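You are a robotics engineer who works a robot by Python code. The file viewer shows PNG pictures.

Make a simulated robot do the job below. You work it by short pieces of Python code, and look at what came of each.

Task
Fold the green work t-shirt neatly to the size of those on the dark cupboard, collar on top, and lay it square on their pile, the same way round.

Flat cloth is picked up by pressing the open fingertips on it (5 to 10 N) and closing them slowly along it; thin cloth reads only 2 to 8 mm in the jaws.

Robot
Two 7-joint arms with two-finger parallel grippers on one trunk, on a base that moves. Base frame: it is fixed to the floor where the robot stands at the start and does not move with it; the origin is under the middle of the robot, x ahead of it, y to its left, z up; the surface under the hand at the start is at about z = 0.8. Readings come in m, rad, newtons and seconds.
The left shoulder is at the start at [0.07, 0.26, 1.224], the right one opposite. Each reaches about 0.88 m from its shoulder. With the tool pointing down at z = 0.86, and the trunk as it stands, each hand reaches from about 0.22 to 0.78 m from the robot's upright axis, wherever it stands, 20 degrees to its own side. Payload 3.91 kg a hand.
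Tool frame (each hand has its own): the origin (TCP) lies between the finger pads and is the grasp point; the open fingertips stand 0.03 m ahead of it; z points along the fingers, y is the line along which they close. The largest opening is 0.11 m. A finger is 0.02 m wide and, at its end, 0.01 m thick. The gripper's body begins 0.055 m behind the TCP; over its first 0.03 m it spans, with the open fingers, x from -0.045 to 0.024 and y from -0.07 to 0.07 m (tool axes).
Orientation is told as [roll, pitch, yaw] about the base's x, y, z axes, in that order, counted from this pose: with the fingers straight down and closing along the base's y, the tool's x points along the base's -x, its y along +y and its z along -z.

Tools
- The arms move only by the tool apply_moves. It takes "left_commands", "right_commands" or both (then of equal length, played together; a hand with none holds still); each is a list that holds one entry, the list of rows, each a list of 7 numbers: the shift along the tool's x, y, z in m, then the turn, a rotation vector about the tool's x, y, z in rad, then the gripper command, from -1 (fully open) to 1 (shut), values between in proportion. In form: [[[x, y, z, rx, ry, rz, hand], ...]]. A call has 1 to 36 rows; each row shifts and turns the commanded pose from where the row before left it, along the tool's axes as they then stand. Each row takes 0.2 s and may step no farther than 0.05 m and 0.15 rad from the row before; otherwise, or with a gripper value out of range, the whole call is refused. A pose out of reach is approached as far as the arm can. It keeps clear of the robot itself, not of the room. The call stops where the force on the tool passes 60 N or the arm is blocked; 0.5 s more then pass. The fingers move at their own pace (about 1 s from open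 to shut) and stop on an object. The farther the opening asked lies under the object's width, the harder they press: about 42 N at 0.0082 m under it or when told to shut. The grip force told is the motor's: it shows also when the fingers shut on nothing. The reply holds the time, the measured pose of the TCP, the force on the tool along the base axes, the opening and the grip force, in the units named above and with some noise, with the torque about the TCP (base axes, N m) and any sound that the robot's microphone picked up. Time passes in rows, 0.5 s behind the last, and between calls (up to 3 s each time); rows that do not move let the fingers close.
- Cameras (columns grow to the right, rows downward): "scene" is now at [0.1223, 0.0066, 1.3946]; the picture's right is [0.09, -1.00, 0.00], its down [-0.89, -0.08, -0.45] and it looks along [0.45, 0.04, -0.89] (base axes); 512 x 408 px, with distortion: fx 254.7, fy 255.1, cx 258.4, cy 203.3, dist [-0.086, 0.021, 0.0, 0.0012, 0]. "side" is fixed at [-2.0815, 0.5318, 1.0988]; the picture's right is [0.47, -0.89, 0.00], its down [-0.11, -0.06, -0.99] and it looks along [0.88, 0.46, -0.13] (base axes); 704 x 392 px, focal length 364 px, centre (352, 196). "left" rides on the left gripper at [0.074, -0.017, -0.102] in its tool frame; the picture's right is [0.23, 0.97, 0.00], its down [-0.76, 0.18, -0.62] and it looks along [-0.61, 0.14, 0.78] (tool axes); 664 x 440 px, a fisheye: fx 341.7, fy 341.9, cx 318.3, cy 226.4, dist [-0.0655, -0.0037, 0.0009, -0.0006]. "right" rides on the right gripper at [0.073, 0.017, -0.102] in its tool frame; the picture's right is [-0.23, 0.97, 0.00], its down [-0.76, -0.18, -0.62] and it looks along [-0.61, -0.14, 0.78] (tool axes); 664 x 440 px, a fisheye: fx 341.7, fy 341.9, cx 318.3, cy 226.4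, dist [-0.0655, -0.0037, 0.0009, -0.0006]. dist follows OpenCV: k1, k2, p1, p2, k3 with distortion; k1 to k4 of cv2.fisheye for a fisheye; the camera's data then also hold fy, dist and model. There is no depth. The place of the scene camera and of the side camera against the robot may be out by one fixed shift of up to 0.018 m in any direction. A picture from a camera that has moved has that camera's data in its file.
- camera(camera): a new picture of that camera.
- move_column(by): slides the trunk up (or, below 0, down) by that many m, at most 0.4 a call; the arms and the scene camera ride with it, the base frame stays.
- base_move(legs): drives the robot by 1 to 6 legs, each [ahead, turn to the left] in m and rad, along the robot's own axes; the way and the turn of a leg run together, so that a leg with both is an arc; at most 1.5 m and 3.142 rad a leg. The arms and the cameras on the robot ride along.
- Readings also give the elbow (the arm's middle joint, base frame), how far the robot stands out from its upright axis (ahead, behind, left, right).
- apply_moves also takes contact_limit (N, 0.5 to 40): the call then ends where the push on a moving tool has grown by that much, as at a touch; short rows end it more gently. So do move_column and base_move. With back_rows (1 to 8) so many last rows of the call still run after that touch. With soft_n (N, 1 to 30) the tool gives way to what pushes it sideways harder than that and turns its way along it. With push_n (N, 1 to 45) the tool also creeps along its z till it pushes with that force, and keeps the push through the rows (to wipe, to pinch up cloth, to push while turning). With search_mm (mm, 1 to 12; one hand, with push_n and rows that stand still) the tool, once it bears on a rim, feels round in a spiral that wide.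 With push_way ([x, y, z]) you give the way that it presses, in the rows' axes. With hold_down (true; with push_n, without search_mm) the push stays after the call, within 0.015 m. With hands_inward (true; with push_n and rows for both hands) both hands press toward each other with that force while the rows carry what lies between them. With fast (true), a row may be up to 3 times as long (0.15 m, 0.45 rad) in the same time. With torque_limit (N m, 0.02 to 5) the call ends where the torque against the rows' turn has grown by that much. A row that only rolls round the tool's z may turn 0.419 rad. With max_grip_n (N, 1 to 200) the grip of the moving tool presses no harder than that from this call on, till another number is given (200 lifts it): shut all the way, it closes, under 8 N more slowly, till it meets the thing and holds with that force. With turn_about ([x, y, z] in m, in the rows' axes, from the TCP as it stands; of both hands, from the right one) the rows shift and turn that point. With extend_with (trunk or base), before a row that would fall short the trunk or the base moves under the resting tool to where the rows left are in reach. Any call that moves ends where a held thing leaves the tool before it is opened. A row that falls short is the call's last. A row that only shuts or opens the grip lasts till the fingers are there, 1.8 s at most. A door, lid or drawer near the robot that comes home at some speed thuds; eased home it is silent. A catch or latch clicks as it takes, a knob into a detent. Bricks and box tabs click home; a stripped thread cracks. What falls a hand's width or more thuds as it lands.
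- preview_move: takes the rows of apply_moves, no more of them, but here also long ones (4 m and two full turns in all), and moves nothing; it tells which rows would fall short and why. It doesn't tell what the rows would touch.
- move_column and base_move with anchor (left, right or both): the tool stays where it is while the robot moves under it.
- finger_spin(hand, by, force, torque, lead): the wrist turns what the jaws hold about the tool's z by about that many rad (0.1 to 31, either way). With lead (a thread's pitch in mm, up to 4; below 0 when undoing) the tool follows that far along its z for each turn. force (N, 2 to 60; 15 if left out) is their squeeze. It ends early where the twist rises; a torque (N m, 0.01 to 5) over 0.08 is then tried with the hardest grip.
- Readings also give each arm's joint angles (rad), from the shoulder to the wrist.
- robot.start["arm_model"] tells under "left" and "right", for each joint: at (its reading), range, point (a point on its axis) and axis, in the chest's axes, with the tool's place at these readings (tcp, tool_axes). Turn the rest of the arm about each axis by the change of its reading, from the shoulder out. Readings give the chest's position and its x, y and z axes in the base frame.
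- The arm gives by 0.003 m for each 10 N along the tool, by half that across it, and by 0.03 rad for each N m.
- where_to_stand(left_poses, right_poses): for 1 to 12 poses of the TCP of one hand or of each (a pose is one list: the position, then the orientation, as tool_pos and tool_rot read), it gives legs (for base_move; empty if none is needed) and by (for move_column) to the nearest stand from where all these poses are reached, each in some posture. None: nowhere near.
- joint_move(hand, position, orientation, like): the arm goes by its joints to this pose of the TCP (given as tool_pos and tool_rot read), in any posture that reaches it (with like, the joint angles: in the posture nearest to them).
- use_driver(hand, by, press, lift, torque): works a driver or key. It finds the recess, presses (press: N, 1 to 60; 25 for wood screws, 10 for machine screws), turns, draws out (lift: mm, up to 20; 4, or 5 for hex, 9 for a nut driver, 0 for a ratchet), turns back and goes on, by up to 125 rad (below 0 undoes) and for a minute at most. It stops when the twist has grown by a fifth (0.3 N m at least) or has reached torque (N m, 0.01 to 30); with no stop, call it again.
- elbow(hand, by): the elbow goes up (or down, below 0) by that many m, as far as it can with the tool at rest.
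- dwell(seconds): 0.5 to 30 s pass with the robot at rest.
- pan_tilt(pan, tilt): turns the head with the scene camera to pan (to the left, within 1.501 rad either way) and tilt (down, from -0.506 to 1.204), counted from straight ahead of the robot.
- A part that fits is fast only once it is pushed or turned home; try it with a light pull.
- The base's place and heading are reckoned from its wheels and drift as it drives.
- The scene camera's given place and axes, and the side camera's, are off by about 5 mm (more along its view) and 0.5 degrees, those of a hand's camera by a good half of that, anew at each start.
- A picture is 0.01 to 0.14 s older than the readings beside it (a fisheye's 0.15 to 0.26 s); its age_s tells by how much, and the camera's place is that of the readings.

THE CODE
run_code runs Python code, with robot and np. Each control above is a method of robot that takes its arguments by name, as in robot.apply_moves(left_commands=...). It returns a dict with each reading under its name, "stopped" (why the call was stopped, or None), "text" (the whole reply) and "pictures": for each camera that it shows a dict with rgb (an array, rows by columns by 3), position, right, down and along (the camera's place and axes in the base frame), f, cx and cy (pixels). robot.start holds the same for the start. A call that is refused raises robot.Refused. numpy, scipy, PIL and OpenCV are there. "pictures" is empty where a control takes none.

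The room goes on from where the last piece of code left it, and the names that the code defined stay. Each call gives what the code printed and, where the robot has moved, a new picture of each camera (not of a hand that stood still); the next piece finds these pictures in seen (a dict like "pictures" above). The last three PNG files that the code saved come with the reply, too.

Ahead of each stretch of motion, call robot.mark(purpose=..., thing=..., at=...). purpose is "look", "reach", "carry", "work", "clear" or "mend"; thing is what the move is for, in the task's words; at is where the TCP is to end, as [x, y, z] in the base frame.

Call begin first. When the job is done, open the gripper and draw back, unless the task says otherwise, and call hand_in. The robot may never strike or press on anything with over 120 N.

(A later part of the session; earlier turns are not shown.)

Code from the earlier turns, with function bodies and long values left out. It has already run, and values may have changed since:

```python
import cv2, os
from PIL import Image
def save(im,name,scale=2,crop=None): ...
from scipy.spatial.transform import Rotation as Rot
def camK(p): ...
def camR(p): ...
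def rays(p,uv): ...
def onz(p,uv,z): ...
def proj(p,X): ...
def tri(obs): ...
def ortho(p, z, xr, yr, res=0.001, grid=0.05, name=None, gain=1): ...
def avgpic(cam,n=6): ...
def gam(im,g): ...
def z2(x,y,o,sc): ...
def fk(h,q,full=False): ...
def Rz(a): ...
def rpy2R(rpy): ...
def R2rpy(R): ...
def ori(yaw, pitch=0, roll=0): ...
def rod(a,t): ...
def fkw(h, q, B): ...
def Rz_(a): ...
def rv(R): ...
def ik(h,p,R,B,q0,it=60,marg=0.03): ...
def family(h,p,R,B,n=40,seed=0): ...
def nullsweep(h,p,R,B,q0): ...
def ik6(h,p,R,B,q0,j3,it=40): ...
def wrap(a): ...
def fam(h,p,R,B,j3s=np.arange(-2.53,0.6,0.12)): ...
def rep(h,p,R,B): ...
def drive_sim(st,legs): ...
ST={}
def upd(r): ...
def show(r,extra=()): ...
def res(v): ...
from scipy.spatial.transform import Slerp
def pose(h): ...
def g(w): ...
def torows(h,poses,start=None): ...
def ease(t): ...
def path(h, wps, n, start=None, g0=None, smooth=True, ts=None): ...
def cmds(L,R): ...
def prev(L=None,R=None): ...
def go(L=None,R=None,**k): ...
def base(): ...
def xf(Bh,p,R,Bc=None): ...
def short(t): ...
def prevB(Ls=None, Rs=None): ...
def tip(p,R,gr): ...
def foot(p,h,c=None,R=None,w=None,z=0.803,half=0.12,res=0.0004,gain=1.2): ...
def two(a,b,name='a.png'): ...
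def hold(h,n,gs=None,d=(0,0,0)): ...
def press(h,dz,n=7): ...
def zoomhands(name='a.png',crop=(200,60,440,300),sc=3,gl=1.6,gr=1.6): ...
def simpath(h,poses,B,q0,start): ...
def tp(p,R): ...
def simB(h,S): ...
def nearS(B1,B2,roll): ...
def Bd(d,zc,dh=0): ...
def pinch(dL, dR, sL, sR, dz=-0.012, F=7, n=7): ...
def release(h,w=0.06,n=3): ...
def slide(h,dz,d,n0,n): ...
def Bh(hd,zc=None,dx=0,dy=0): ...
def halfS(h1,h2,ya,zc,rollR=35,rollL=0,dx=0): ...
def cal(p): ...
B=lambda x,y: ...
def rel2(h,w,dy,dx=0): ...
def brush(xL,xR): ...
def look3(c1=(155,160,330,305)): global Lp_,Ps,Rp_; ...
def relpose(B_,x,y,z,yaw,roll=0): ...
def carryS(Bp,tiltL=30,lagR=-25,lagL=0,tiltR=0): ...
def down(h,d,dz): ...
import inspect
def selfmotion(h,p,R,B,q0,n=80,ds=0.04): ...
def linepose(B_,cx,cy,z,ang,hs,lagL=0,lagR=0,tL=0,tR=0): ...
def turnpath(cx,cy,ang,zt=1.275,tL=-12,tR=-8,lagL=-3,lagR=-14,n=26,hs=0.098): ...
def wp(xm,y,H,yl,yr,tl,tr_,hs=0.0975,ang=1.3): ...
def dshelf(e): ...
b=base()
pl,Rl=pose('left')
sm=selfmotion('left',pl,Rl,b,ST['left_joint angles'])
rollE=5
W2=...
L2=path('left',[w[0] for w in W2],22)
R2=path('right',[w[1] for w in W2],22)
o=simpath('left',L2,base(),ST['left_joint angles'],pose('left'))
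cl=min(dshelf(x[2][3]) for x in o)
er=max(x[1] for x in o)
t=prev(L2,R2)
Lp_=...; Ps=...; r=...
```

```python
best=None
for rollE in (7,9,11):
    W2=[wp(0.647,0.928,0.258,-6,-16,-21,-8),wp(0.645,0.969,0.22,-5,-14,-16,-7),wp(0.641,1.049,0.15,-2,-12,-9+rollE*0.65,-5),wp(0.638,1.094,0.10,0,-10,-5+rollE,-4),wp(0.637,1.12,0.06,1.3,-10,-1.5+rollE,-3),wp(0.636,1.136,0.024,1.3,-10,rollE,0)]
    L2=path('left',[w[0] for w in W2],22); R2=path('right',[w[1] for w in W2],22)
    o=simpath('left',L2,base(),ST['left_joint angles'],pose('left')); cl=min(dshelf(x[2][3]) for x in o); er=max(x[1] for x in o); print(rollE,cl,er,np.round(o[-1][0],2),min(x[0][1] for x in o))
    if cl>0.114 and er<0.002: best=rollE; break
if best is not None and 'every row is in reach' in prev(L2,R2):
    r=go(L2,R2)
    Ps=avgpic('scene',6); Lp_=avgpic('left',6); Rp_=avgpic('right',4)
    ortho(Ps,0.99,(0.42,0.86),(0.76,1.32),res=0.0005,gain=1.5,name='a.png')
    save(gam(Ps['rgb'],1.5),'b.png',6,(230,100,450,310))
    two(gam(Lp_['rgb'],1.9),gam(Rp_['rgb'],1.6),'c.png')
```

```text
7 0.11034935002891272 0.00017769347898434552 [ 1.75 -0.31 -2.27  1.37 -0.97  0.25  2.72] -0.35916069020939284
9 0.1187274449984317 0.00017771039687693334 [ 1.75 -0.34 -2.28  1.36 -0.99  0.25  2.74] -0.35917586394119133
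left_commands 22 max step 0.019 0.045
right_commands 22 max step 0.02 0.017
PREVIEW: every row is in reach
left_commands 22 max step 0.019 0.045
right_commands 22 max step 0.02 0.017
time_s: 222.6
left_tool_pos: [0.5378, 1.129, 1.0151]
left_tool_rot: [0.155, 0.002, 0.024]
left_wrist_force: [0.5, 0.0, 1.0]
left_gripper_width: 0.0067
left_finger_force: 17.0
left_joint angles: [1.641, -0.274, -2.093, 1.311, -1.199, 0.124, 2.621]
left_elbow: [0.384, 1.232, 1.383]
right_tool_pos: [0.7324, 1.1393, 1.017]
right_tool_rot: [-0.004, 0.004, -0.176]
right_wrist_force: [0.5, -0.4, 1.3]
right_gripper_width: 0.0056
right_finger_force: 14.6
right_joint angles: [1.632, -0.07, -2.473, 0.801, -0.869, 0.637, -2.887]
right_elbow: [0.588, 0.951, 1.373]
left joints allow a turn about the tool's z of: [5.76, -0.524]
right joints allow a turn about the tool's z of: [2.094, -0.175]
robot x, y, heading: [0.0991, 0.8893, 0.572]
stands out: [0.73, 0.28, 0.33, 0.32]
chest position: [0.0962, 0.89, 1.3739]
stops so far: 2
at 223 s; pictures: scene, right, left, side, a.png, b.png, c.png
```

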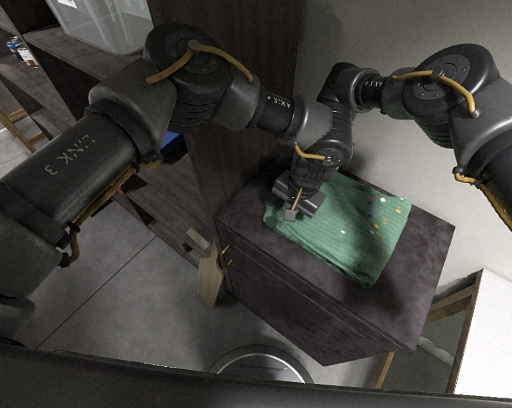

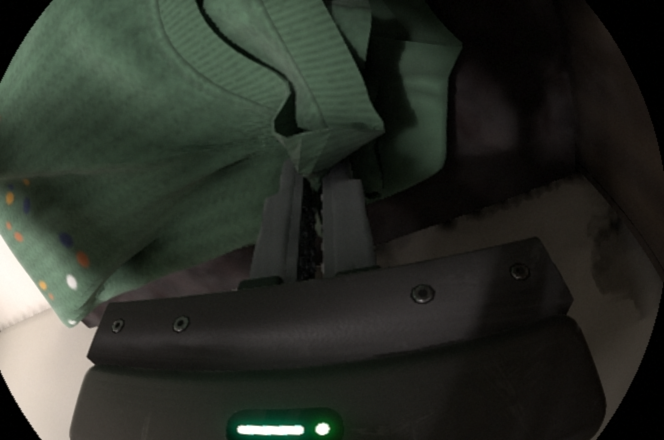

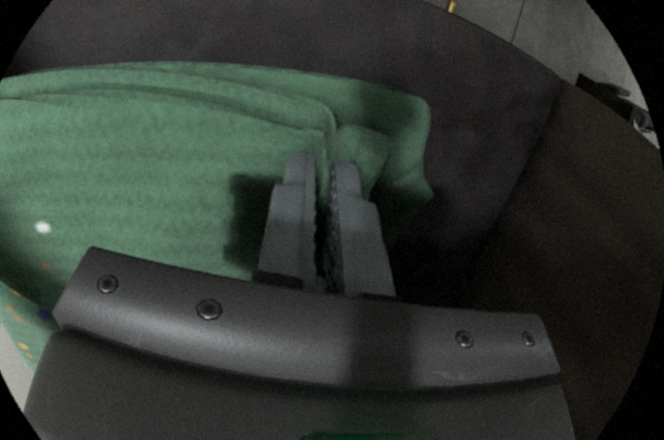

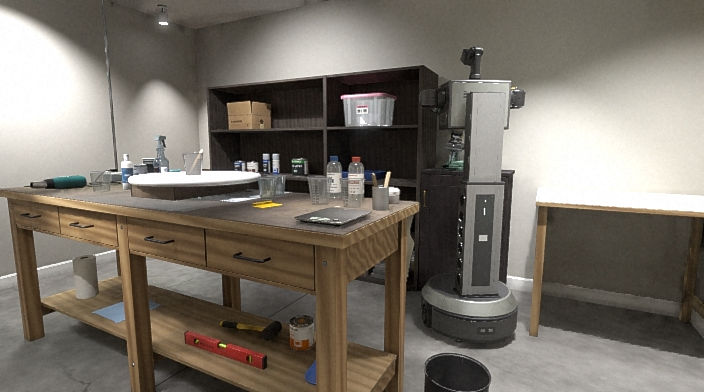

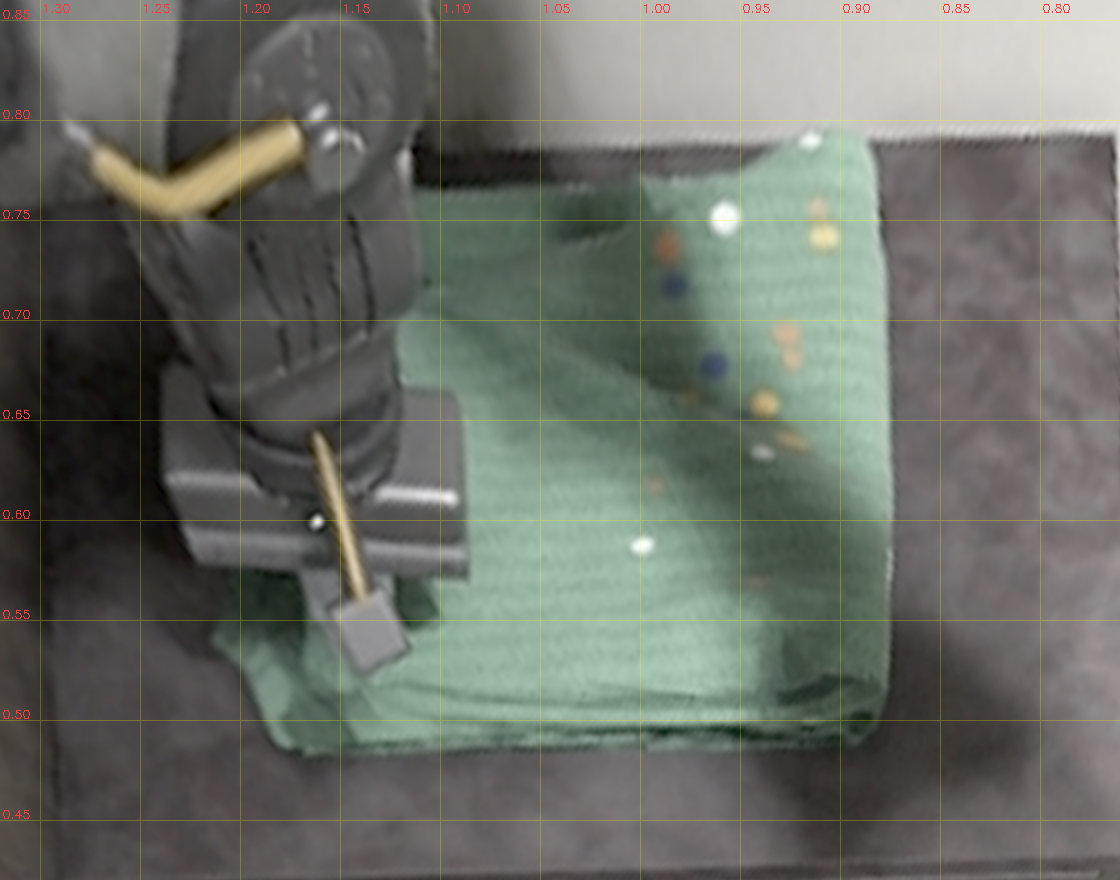

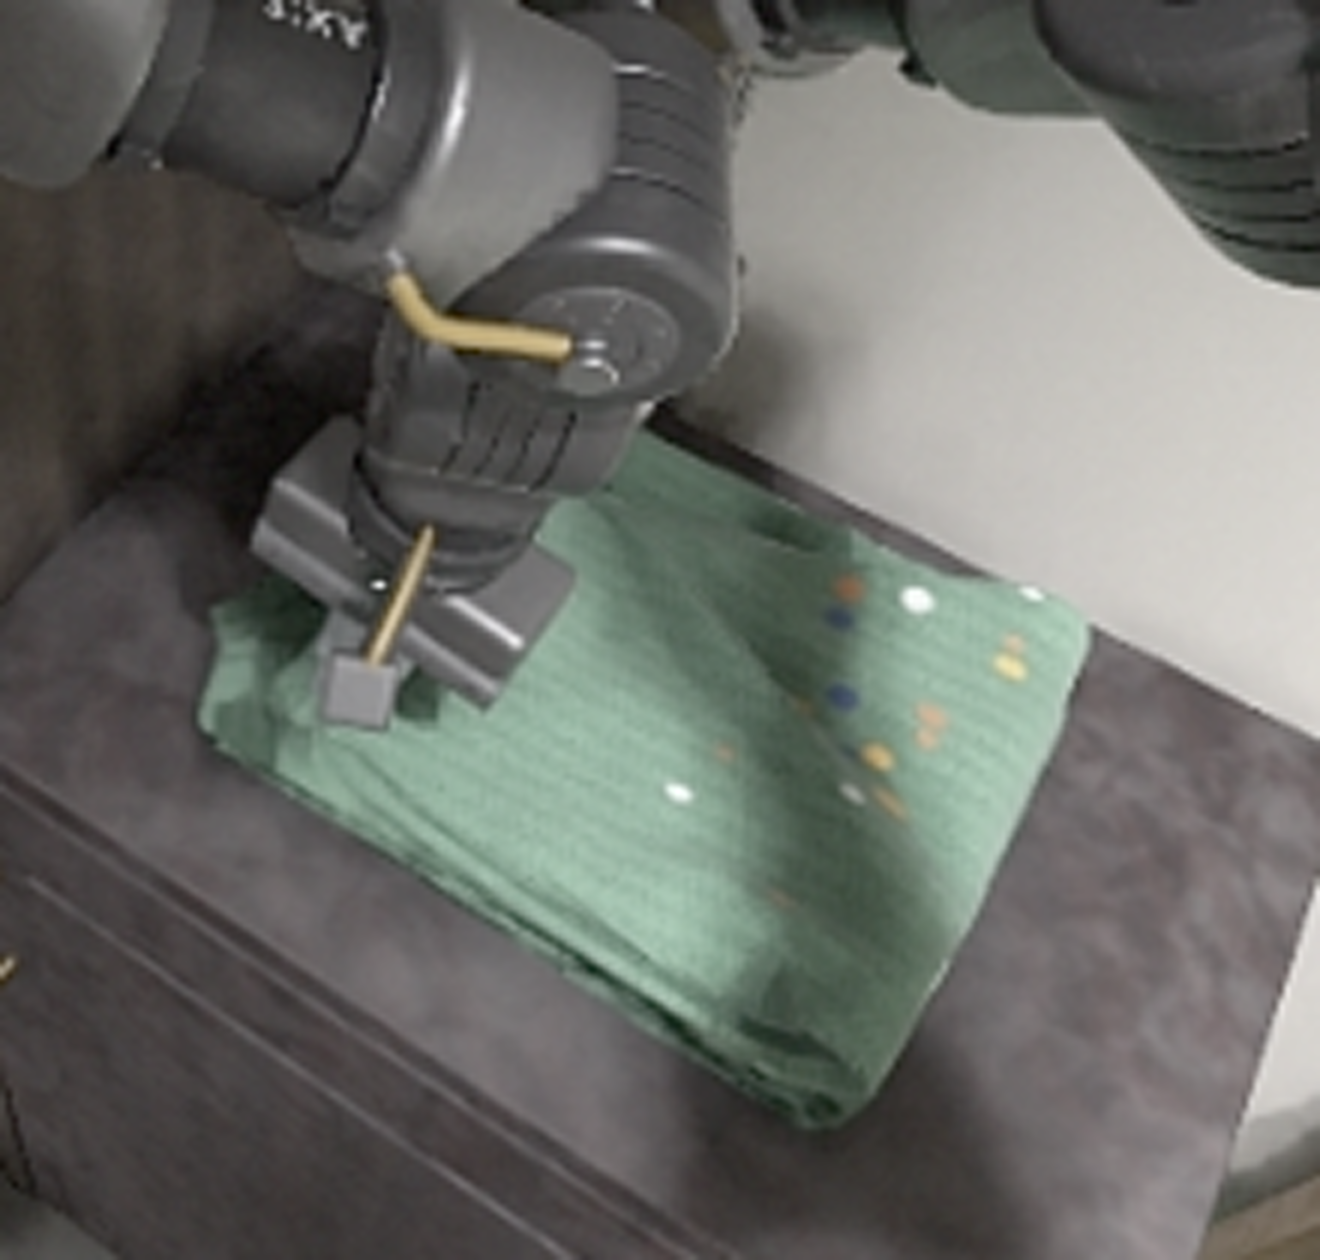

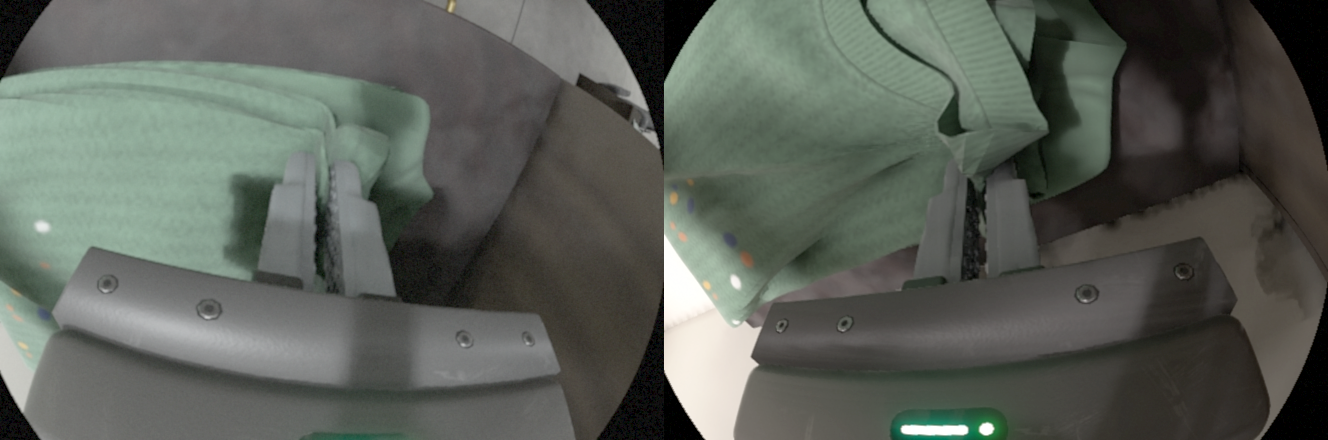

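```python
Ps=avgpic('scene',10); Lp_=avgpic('left',10); Rp_=avgpic('right',10); Sd=avgpic('side',10)
save(gam(Rp_['rgb'],1.7),'a.png',5,(0,120,260,350))
save(gam(Lp_['rgb'],2.0),'b.png',4,(0,50,200,400))
save(gam(Ps['rgb'],1.5),'c.png',10,(320,170,425,295))
```

```text
at 227 s; pictures: a.png, b.png, c.png
```

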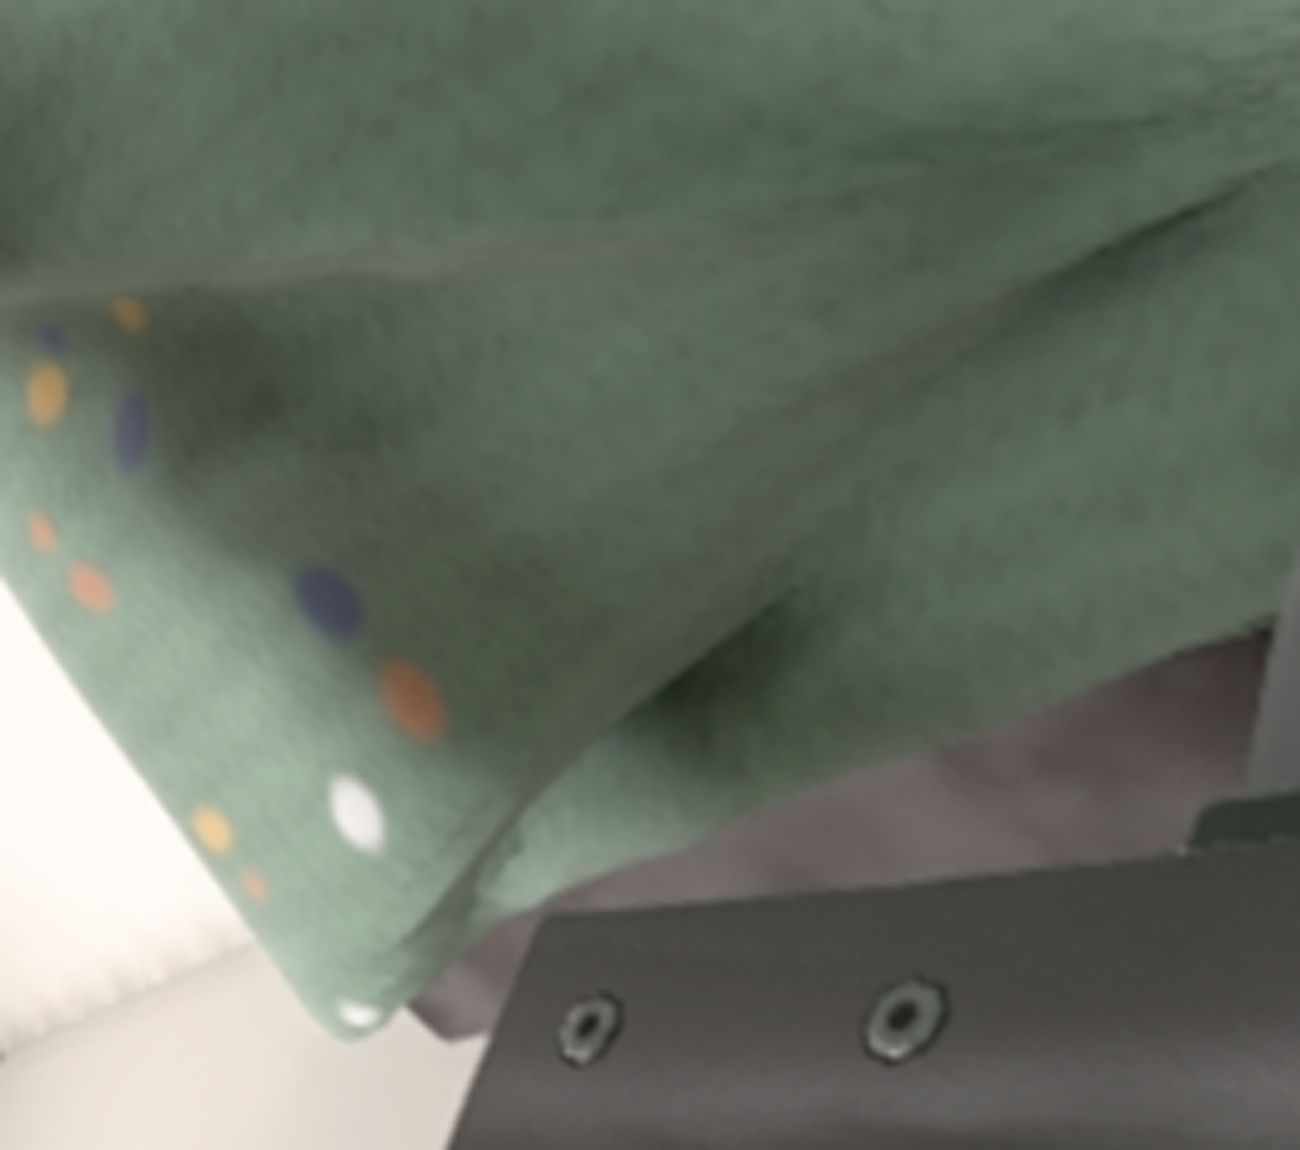

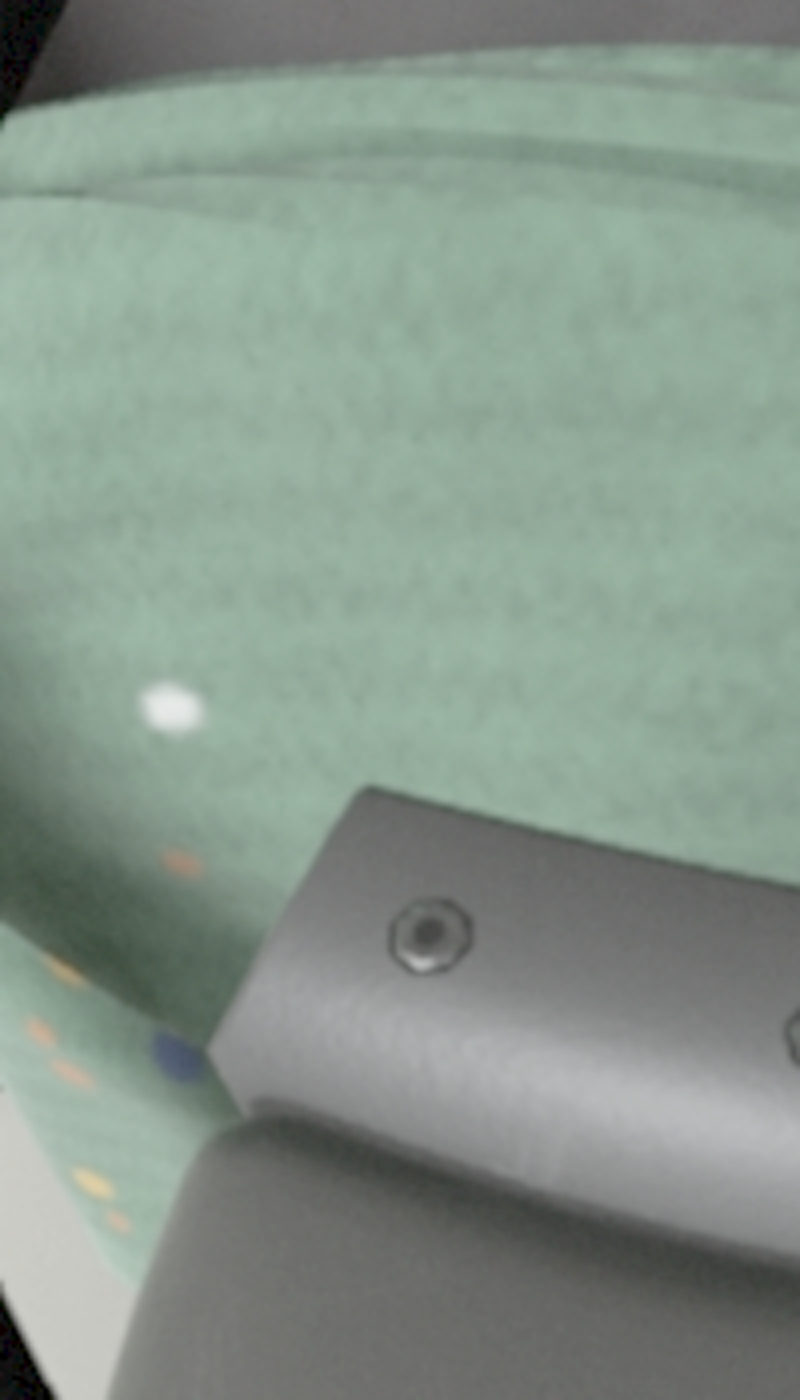

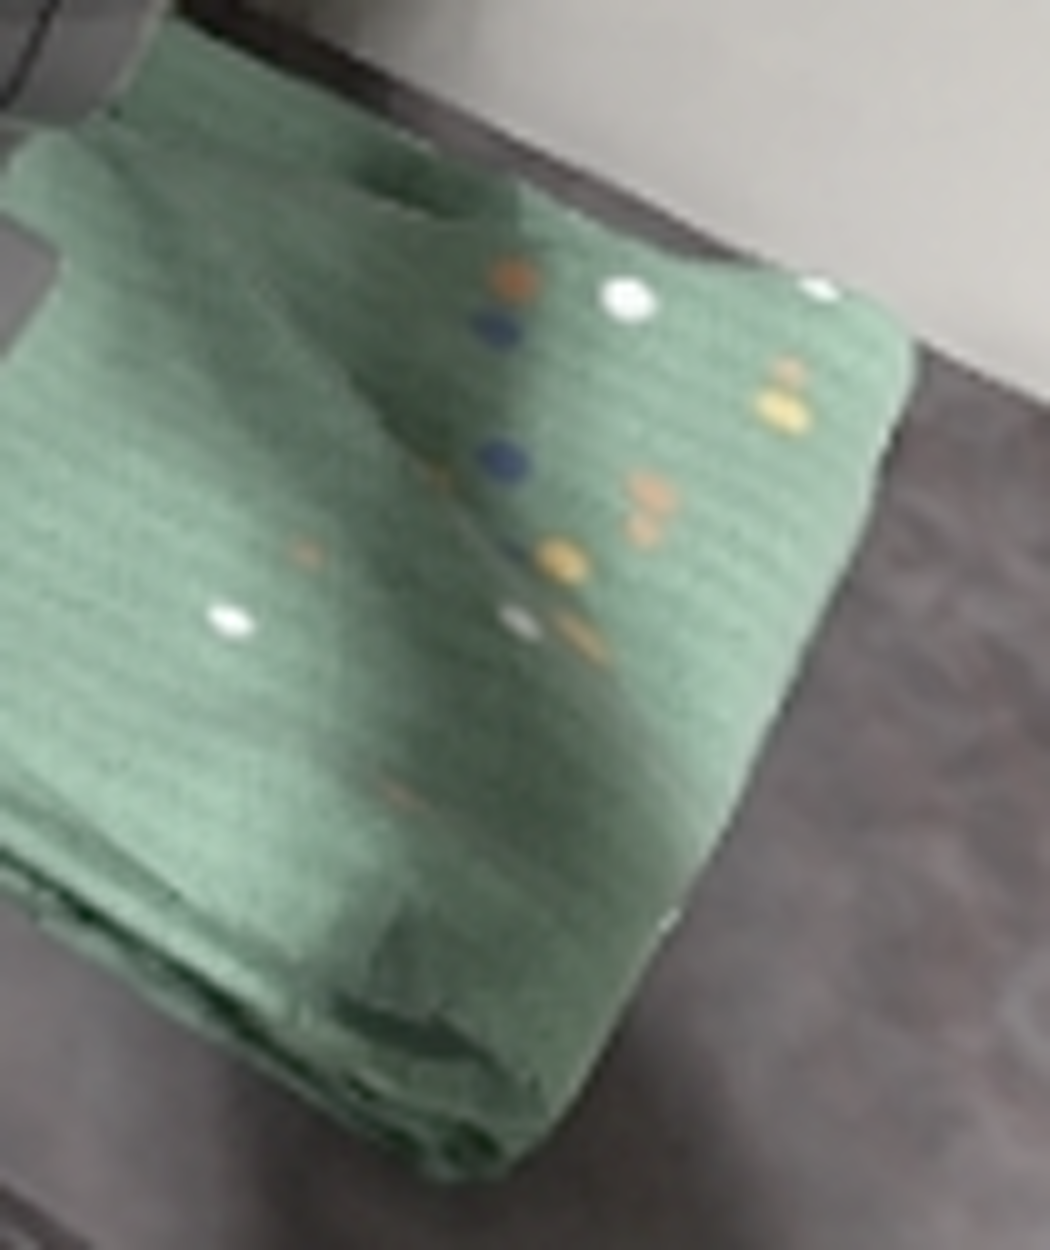

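```python
def S_(u,v): return (320+(u+0.5)/10-0.5,170+(v+0.5)/10-0.5)
def R_(u,v): return ((u+0.5)/5-0.5,120+(v+0.5)/5-0.5)
def L_(u,v): return ((u+0.5)/4-0.5,50+(v+0.5)/4-0.5)
Pc=cal(Ps)
for nm,s,rr,ll in [('white corner',(820,290),(358,1012),None),('white big',(628,299),(356,813),None),('yellow',(783,411),(212,828),(92,1185)),('orange',(513,281),(411,701),None),('blue',(498,329),(328,601),None),('blue2',(504,461),(131,432),(180,1057)),('yel2',(562,560),(46,394),None),('pink',(651,493),(90,587),(72,1073)),('ochre',(438,477),(129,313),None),('white near',(231,620),None,(172,708)),('or near',(306,552),None,(182,861))]:
    obs=[(Pc,S_(*s))]+([(Rp_,R_(*rr))] if rr else [])+([(Lp_,L_(*ll))] if ll else [])
    X,e=tri(obs); print(nm,np.round(X,3),e)
A=ortho(Lp_,0.972,(0.46,0.66),(0.95,1.27),res=0.0004,gain=2.0); C=ortho(Rp_,0.972,(0.62,0.82),(0.95,1.27),res=0.0004,gain=1.9)
Image.fromarray(np.vstack([C,A])).save('a.png')
two(cv2.resize(gam(Lp_['rgb'][40:280,240:460],1.9),None,fx=4,fy=4,interpolation=cv2.INTER_CUBIC),cv2.resize(gam(Rp_['rgb'][0:240,240:470],1.9),None,fx=4,fy=4,interpolation=cv2.INTER_CUBIC),'b.png')
```

```text
white corner [0.755 0.915 1.011] [array([-0.2,  0.3]), array([0.2, 1. ])]
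white big [0.726 0.955 1.004] [array([-0.1,  0.2]), array([0.1, 0.9])]
yellow [0.718 0.908 1.005] [array([0. , 0.1]), array([-1.2,  2.2]), array([ 1.2, -1.6])]
orange [0.717 0.983 1.   ] [array([-0.,  0.]), array([0. , 0.2])]
blue [0.7   0.98  0.998] [array([-0.1,  0.2]), array([0. , 0.9])]
blue2 [0.663 0.96  0.996] [array([0.1, 0. ]), array([-0.9,  1.3]), array([ 0.9, -0.9])]
yel2 [0.648 0.936 0.99 ] [array([-0.2,  0.2]), array([-0. ,  0.9])]
pink [0.674 0.925 1.001] [array([0.1, 0.1]), array([-1.2,  1.6]), array([ 1.3, -1. ])]
ochre [0.651 0.972 0.991] [array([-0. ,  0.1]), array([-0. ,  0.3])]
white near [0.575 0.995 0.998] [array([ 0., -0.]), array([-0. , -0.2])]
or near [0.602 0.989 1.001] [array([0. , 0.1]), array([0.1, 0.3])]
at 227 s; pictures: a.png, b.png
```

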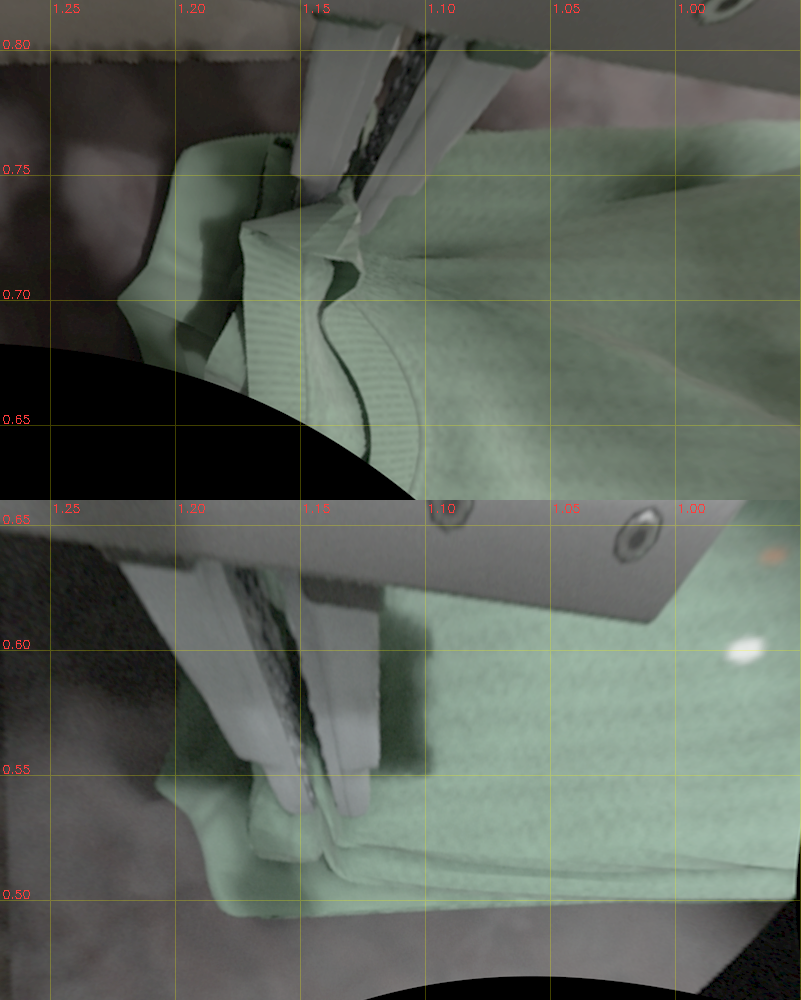

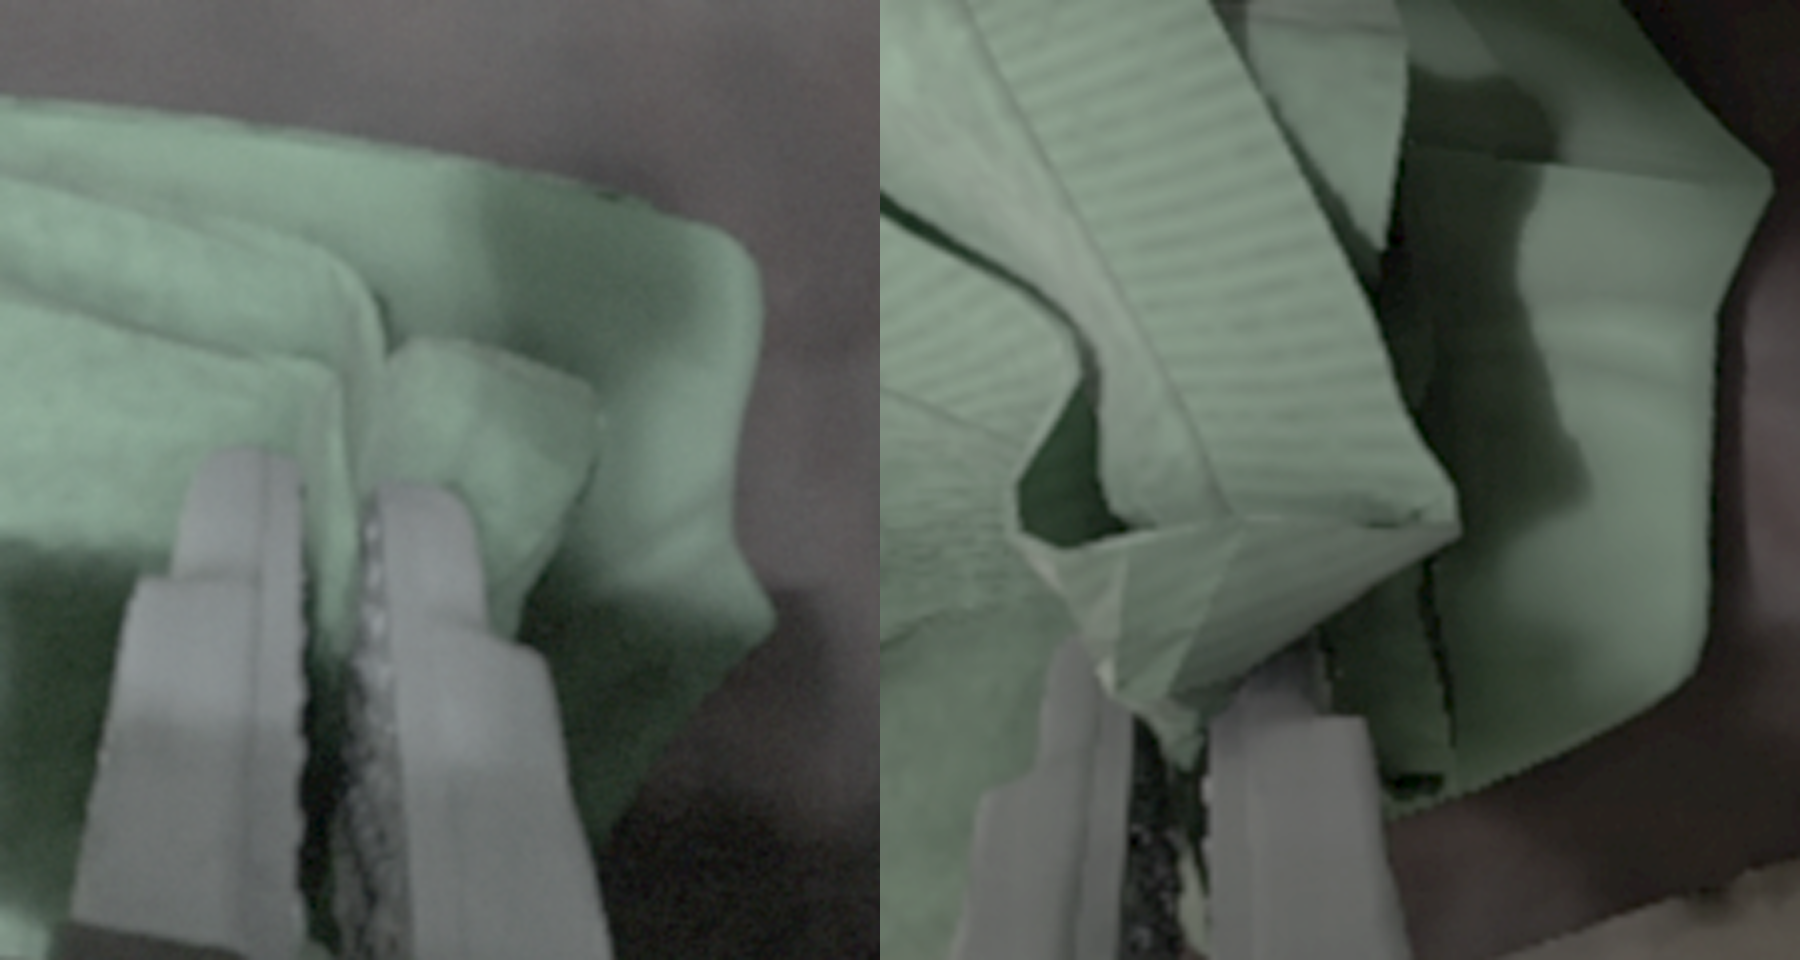

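```python
print(tri([(Pc,(290.6,170.6)),(Rp_,(462.7,45.9))]))
print(tri([(Pc,(264.2,202.0)),(Lp_,(433.4,192.6))]))
print(tri([(Pc,(309.5,161.8)),(Rp_,(443,167))]))
for h in('left','right'):
    p,R=pose(h); print(h,np.round(p+0.03*R[:,2],4),np.round(R[:,1],3))
```

```text
(array([0.7078, 1.2343, 0.9436]), [array([0.2, 0.2]), array([ 1.4, -0.4])])
(array([0.5533, 1.222 , 0.9525]), [array([ 0.3, -0.4]), array([ 0.2, -2.3])])
(array([0.766 , 1.2005, 0.9601]), [array([ 0.7, -0.1]), array([ 1.9, -3. ])])
left [0.5376 1.1336 0.9855] [-0.023  0.988  0.154]
right [0.7323 1.1392 0.987 ] [ 0.175  0.985 -0.004]
at 227 s; pictures: none, as the robot has not moved
```

```python
def relz(h,dy,dz,w):
    p,R=pose(h); w0=ST[h+'_gripper_width']; p1=p+[0,dy,dz]
    S=[(p+np.array([0,dy,dz])*0.6,R,1.),(p1,R,1.)]
    for f in (0.2,0.45,0.7,0.9,1.0,1.0):
        ww=w0+0.003+(w-w0-0.003)*f; S.append((p1+R[:,1]*(ww-w0)/2,R,g(ww)))
    return S
L=relz('left',0.004,-0.009,0.05); R=relz('right',0.008,-0.010,0.05)
o=simpath('left',L,base(),ST['left_joint angles'],pose('left')); print([round(dshelf(x[2][3]),3) for x in o])
# keep the left wrist where it is: lean a little more while opening
def inner(p,R,w): return p+0.03*R[:,2]-(w/2+0.005)*R[:,1]
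def from_inner(q,R,w): return np.array(q,float)-0.03*R[:,2]+(w/2+0.005)*R[:,1]
L2=[]
for i,(p,Rm,gr) in enumerate(L):
    w=max(ST['left_gripper_width'],(1-gr)*0.055); Q=ori(1.3,0,9+4*(i+1)/len(L)); L2.append((from_inner(inner(p,Rm,w),Q,w),Q,gr))
o=simpath('left',L2,base(),ST['left_joint angles'],pose('left')); print([round(dshelf(x[2][3]),3) for x in o],np.round(o[-1][2][3],3))
t=prev(L2,R)
```

```text
[0.1, 0.1, 0.097, 0.094, 0.092, 0.09, 0.089, 0.089]
[0.102, 0.103, 0.102, 0.101, 0.1, 0.099, 0.1, 0.102] [0.384 1.231 1.383]
left_commands 8 max step 0.006 0.011
right_commands 8 max step 0.008 0.0
PREVIEW: right hand would fall short: row 6 (row 6: the arm would meet the other arm; short by 0.004 m and 0.0 rad; another posture of the arm reaches the last pose; with extend_with the robot looks for a place from which the rows are in reach)
at 230 s; pictures: scene, side
```

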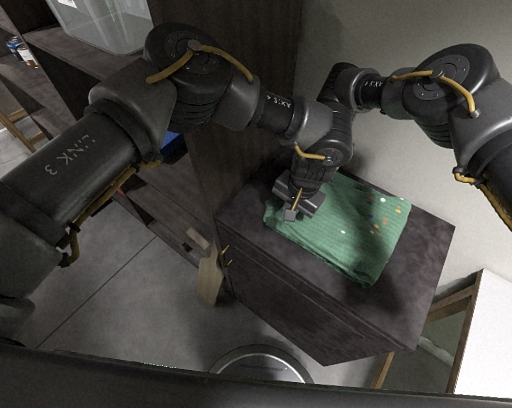

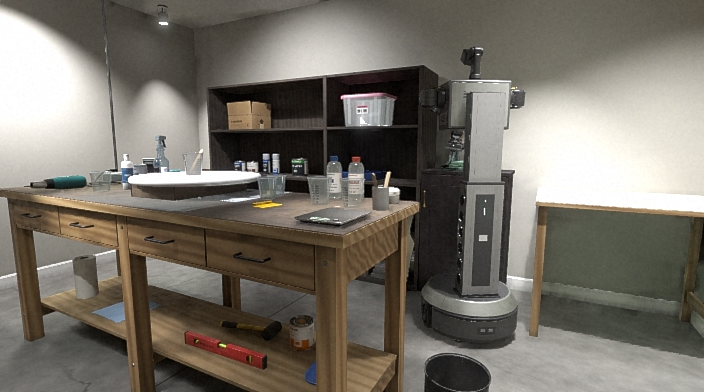

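```python
def relq(h,dy,dz,w,o0,o1):
    p,R=pose(h); w0=ST[h+'_gripper_width']; q0=inner(p,R,w0); S=[]
    sl=Slerp([0,1],Rot.from_matrix([R,ori(*o1)]))
    for i,(fz,f) in enumerate([(0.6,None),(1,None),(1,0.2),(1,0.45),(1,0.7),(1,0.9),(1,1),(1,1)]):
        ww=w0 if f is None else w0+0.003+(w-w0-0.003)*f; Q=sl(min(1,(i+1)/7)).as_matrix()
        S.append((from_inner(q0+np.array([0,dy,dz])*fz,Q,ww),Q,1. if f is None else g(ww)))
    return S
for oL,oR in [((1.3,6,11),(-10,0,2))]:
    L=relq('left',0.004,-0.009,0.05,None,oL); R=relq('right',0.008,-0.010,0.05,None,oR)
    o=simpath('left',L,base(),ST['left_joint angles'],pose('left')); cl=[round(dshelf(x[2][3]),3) for x in o]; print(cl,np.round(o[-1][2][3],3))
    t=prev(L,R)
if 'every row is in reach' in t and min(cl)>=0.097:
    robot.mark(purpose='clear',thing='folded green work t-shirt on the pile',at=[float(x) for x in L[-1][0]])
    r=go(L,R)
    Ps=avgpic('scene',6); Lp_=avgpic('left',10); Rp_=avgpic('right',10)
    two(cv2.resize(gam(Lp_['rgb'][20:290,170:470],1.9),None,fx=3,fy=3,interpolation=cv2.INTER_CUBIC),cv2.resize(gam(Rp_['rgb'][0:270,170:470],1.9),None,fx=3,fy=3,interpolation=cv2.INTER_CUBIC),'b.png')
    save(gam(Ps['rgb'],1.5),'a.png',6,(230,100,450,310))
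```

```text
[0.099, 0.098, 0.094, 0.091, 0.088, 0.085, 0.084, 0.084] [0.377 1.258 1.386]
left_commands 8 max step 0.006 0.016
right_commands 8 max step 0.008 0.006
PREVIEW: every row is in reach
at 230 s; pictures: scene, side
```

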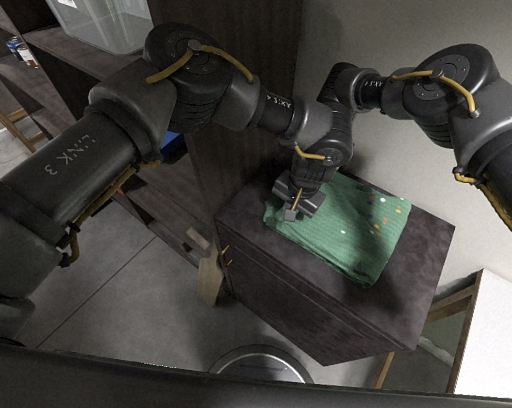

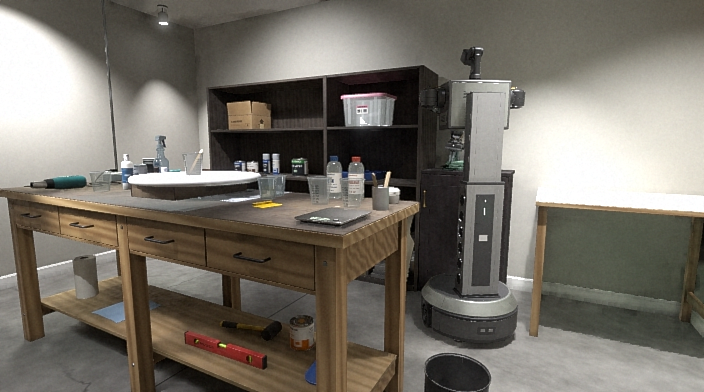

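```python
ok=False
for oL,oR in [((1.3,0,12.5),(-10,-2,2)),((1.3,0,12.5),(-10,-2,4)),((1.3,0,12.5),(-10,-2,6))]:
    L=relq('left',0.004,-0.009,0.05,None,oL); R=relq('right',0.008,-0.010,0.05,None,oR)
    o=simpath('left',L,base(),ST['left_joint angles'],pose('left')); cl=[round(dshelf(x[2][3]),3) for x in o]; print(oR,min(cl))
    t=prev(L,R)
    if 'every row is in reach' in t and min(cl)>=0.097: ok=True; break
if ok:
    robot.mark(purpose='clear',thing='folded green work t-shirt on the pile',at=[float(x) for x in L[-1][0]])
    r=go(L,R)
    Ps=avgpic('scene',6); Lp_=avgpic('left',10); Rp_=avgpic('right',10)
    two(cv2.resize(gam(Lp_['rgb'][20:290,170:470],1.9),None,fx=3,fy=3,interpolation=cv2.INTER_CUBIC),cv2.resize(gam(Rp_['rgb'][0:270,170:470],1.9),None,fx=3,fy=3,interpolation=cv2.INTER_CUBIC),'b.png')
    save(gam(Ps['rgb'],1.5),'a.png',6,(230,100,450,310))
```

```text
(-10, -2, 2) 0.099
left_commands 8 max step 0.006 0.009
right_commands 8 max step 0.008 0.007
PREVIEW: every row is in reach
left_commands 8 max step 0.006 0.009
right_commands 8 max step 0.008 0.007
time_s: 232.6
left_tool_pos: [0.5375, 1.1514, 1.0109]
left_tool_rot: [0.215, -0.002, 0.024]
left_wrist_force: [0.0, -0.7, 1.5]
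left_gripper_width: 0.0503
left_finger_force: 0.3
left_joint angles: [1.637, -0.267, -2.124, 1.304, -1.218, 0.096, 2.606]
left_elbow: [0.384, 1.235, 1.382]
right_tool_pos: [0.7369, 1.1667, 1.0076]
right_tool_rot: [0.035, 0.031, -0.171]
right_wrist_force: [0.4, -0.6, 1.0]
right_gripper_width: 0.05
right_finger_force: 0.4
right_joint angles: [1.55, -0.159, -2.574, 0.567, -0.798, 0.796, -2.89]
right_elbow: [0.566, 0.973, 1.34]
left joints allow a turn about the tool's z of: [5.76, -0.524]
right joints allow a turn about the tool's z of: [0.175, 0.0]
robot x, y, heading: [0.0991, 0.8893, 0.572]
stands out: [0.74, 0.28, 0.33, 0.33]
chest position: [0.0961, 0.8893, 1.3739]
stops so far: 2
at 233 s; pictures: scene, right, left, side, b.png, a.png
```

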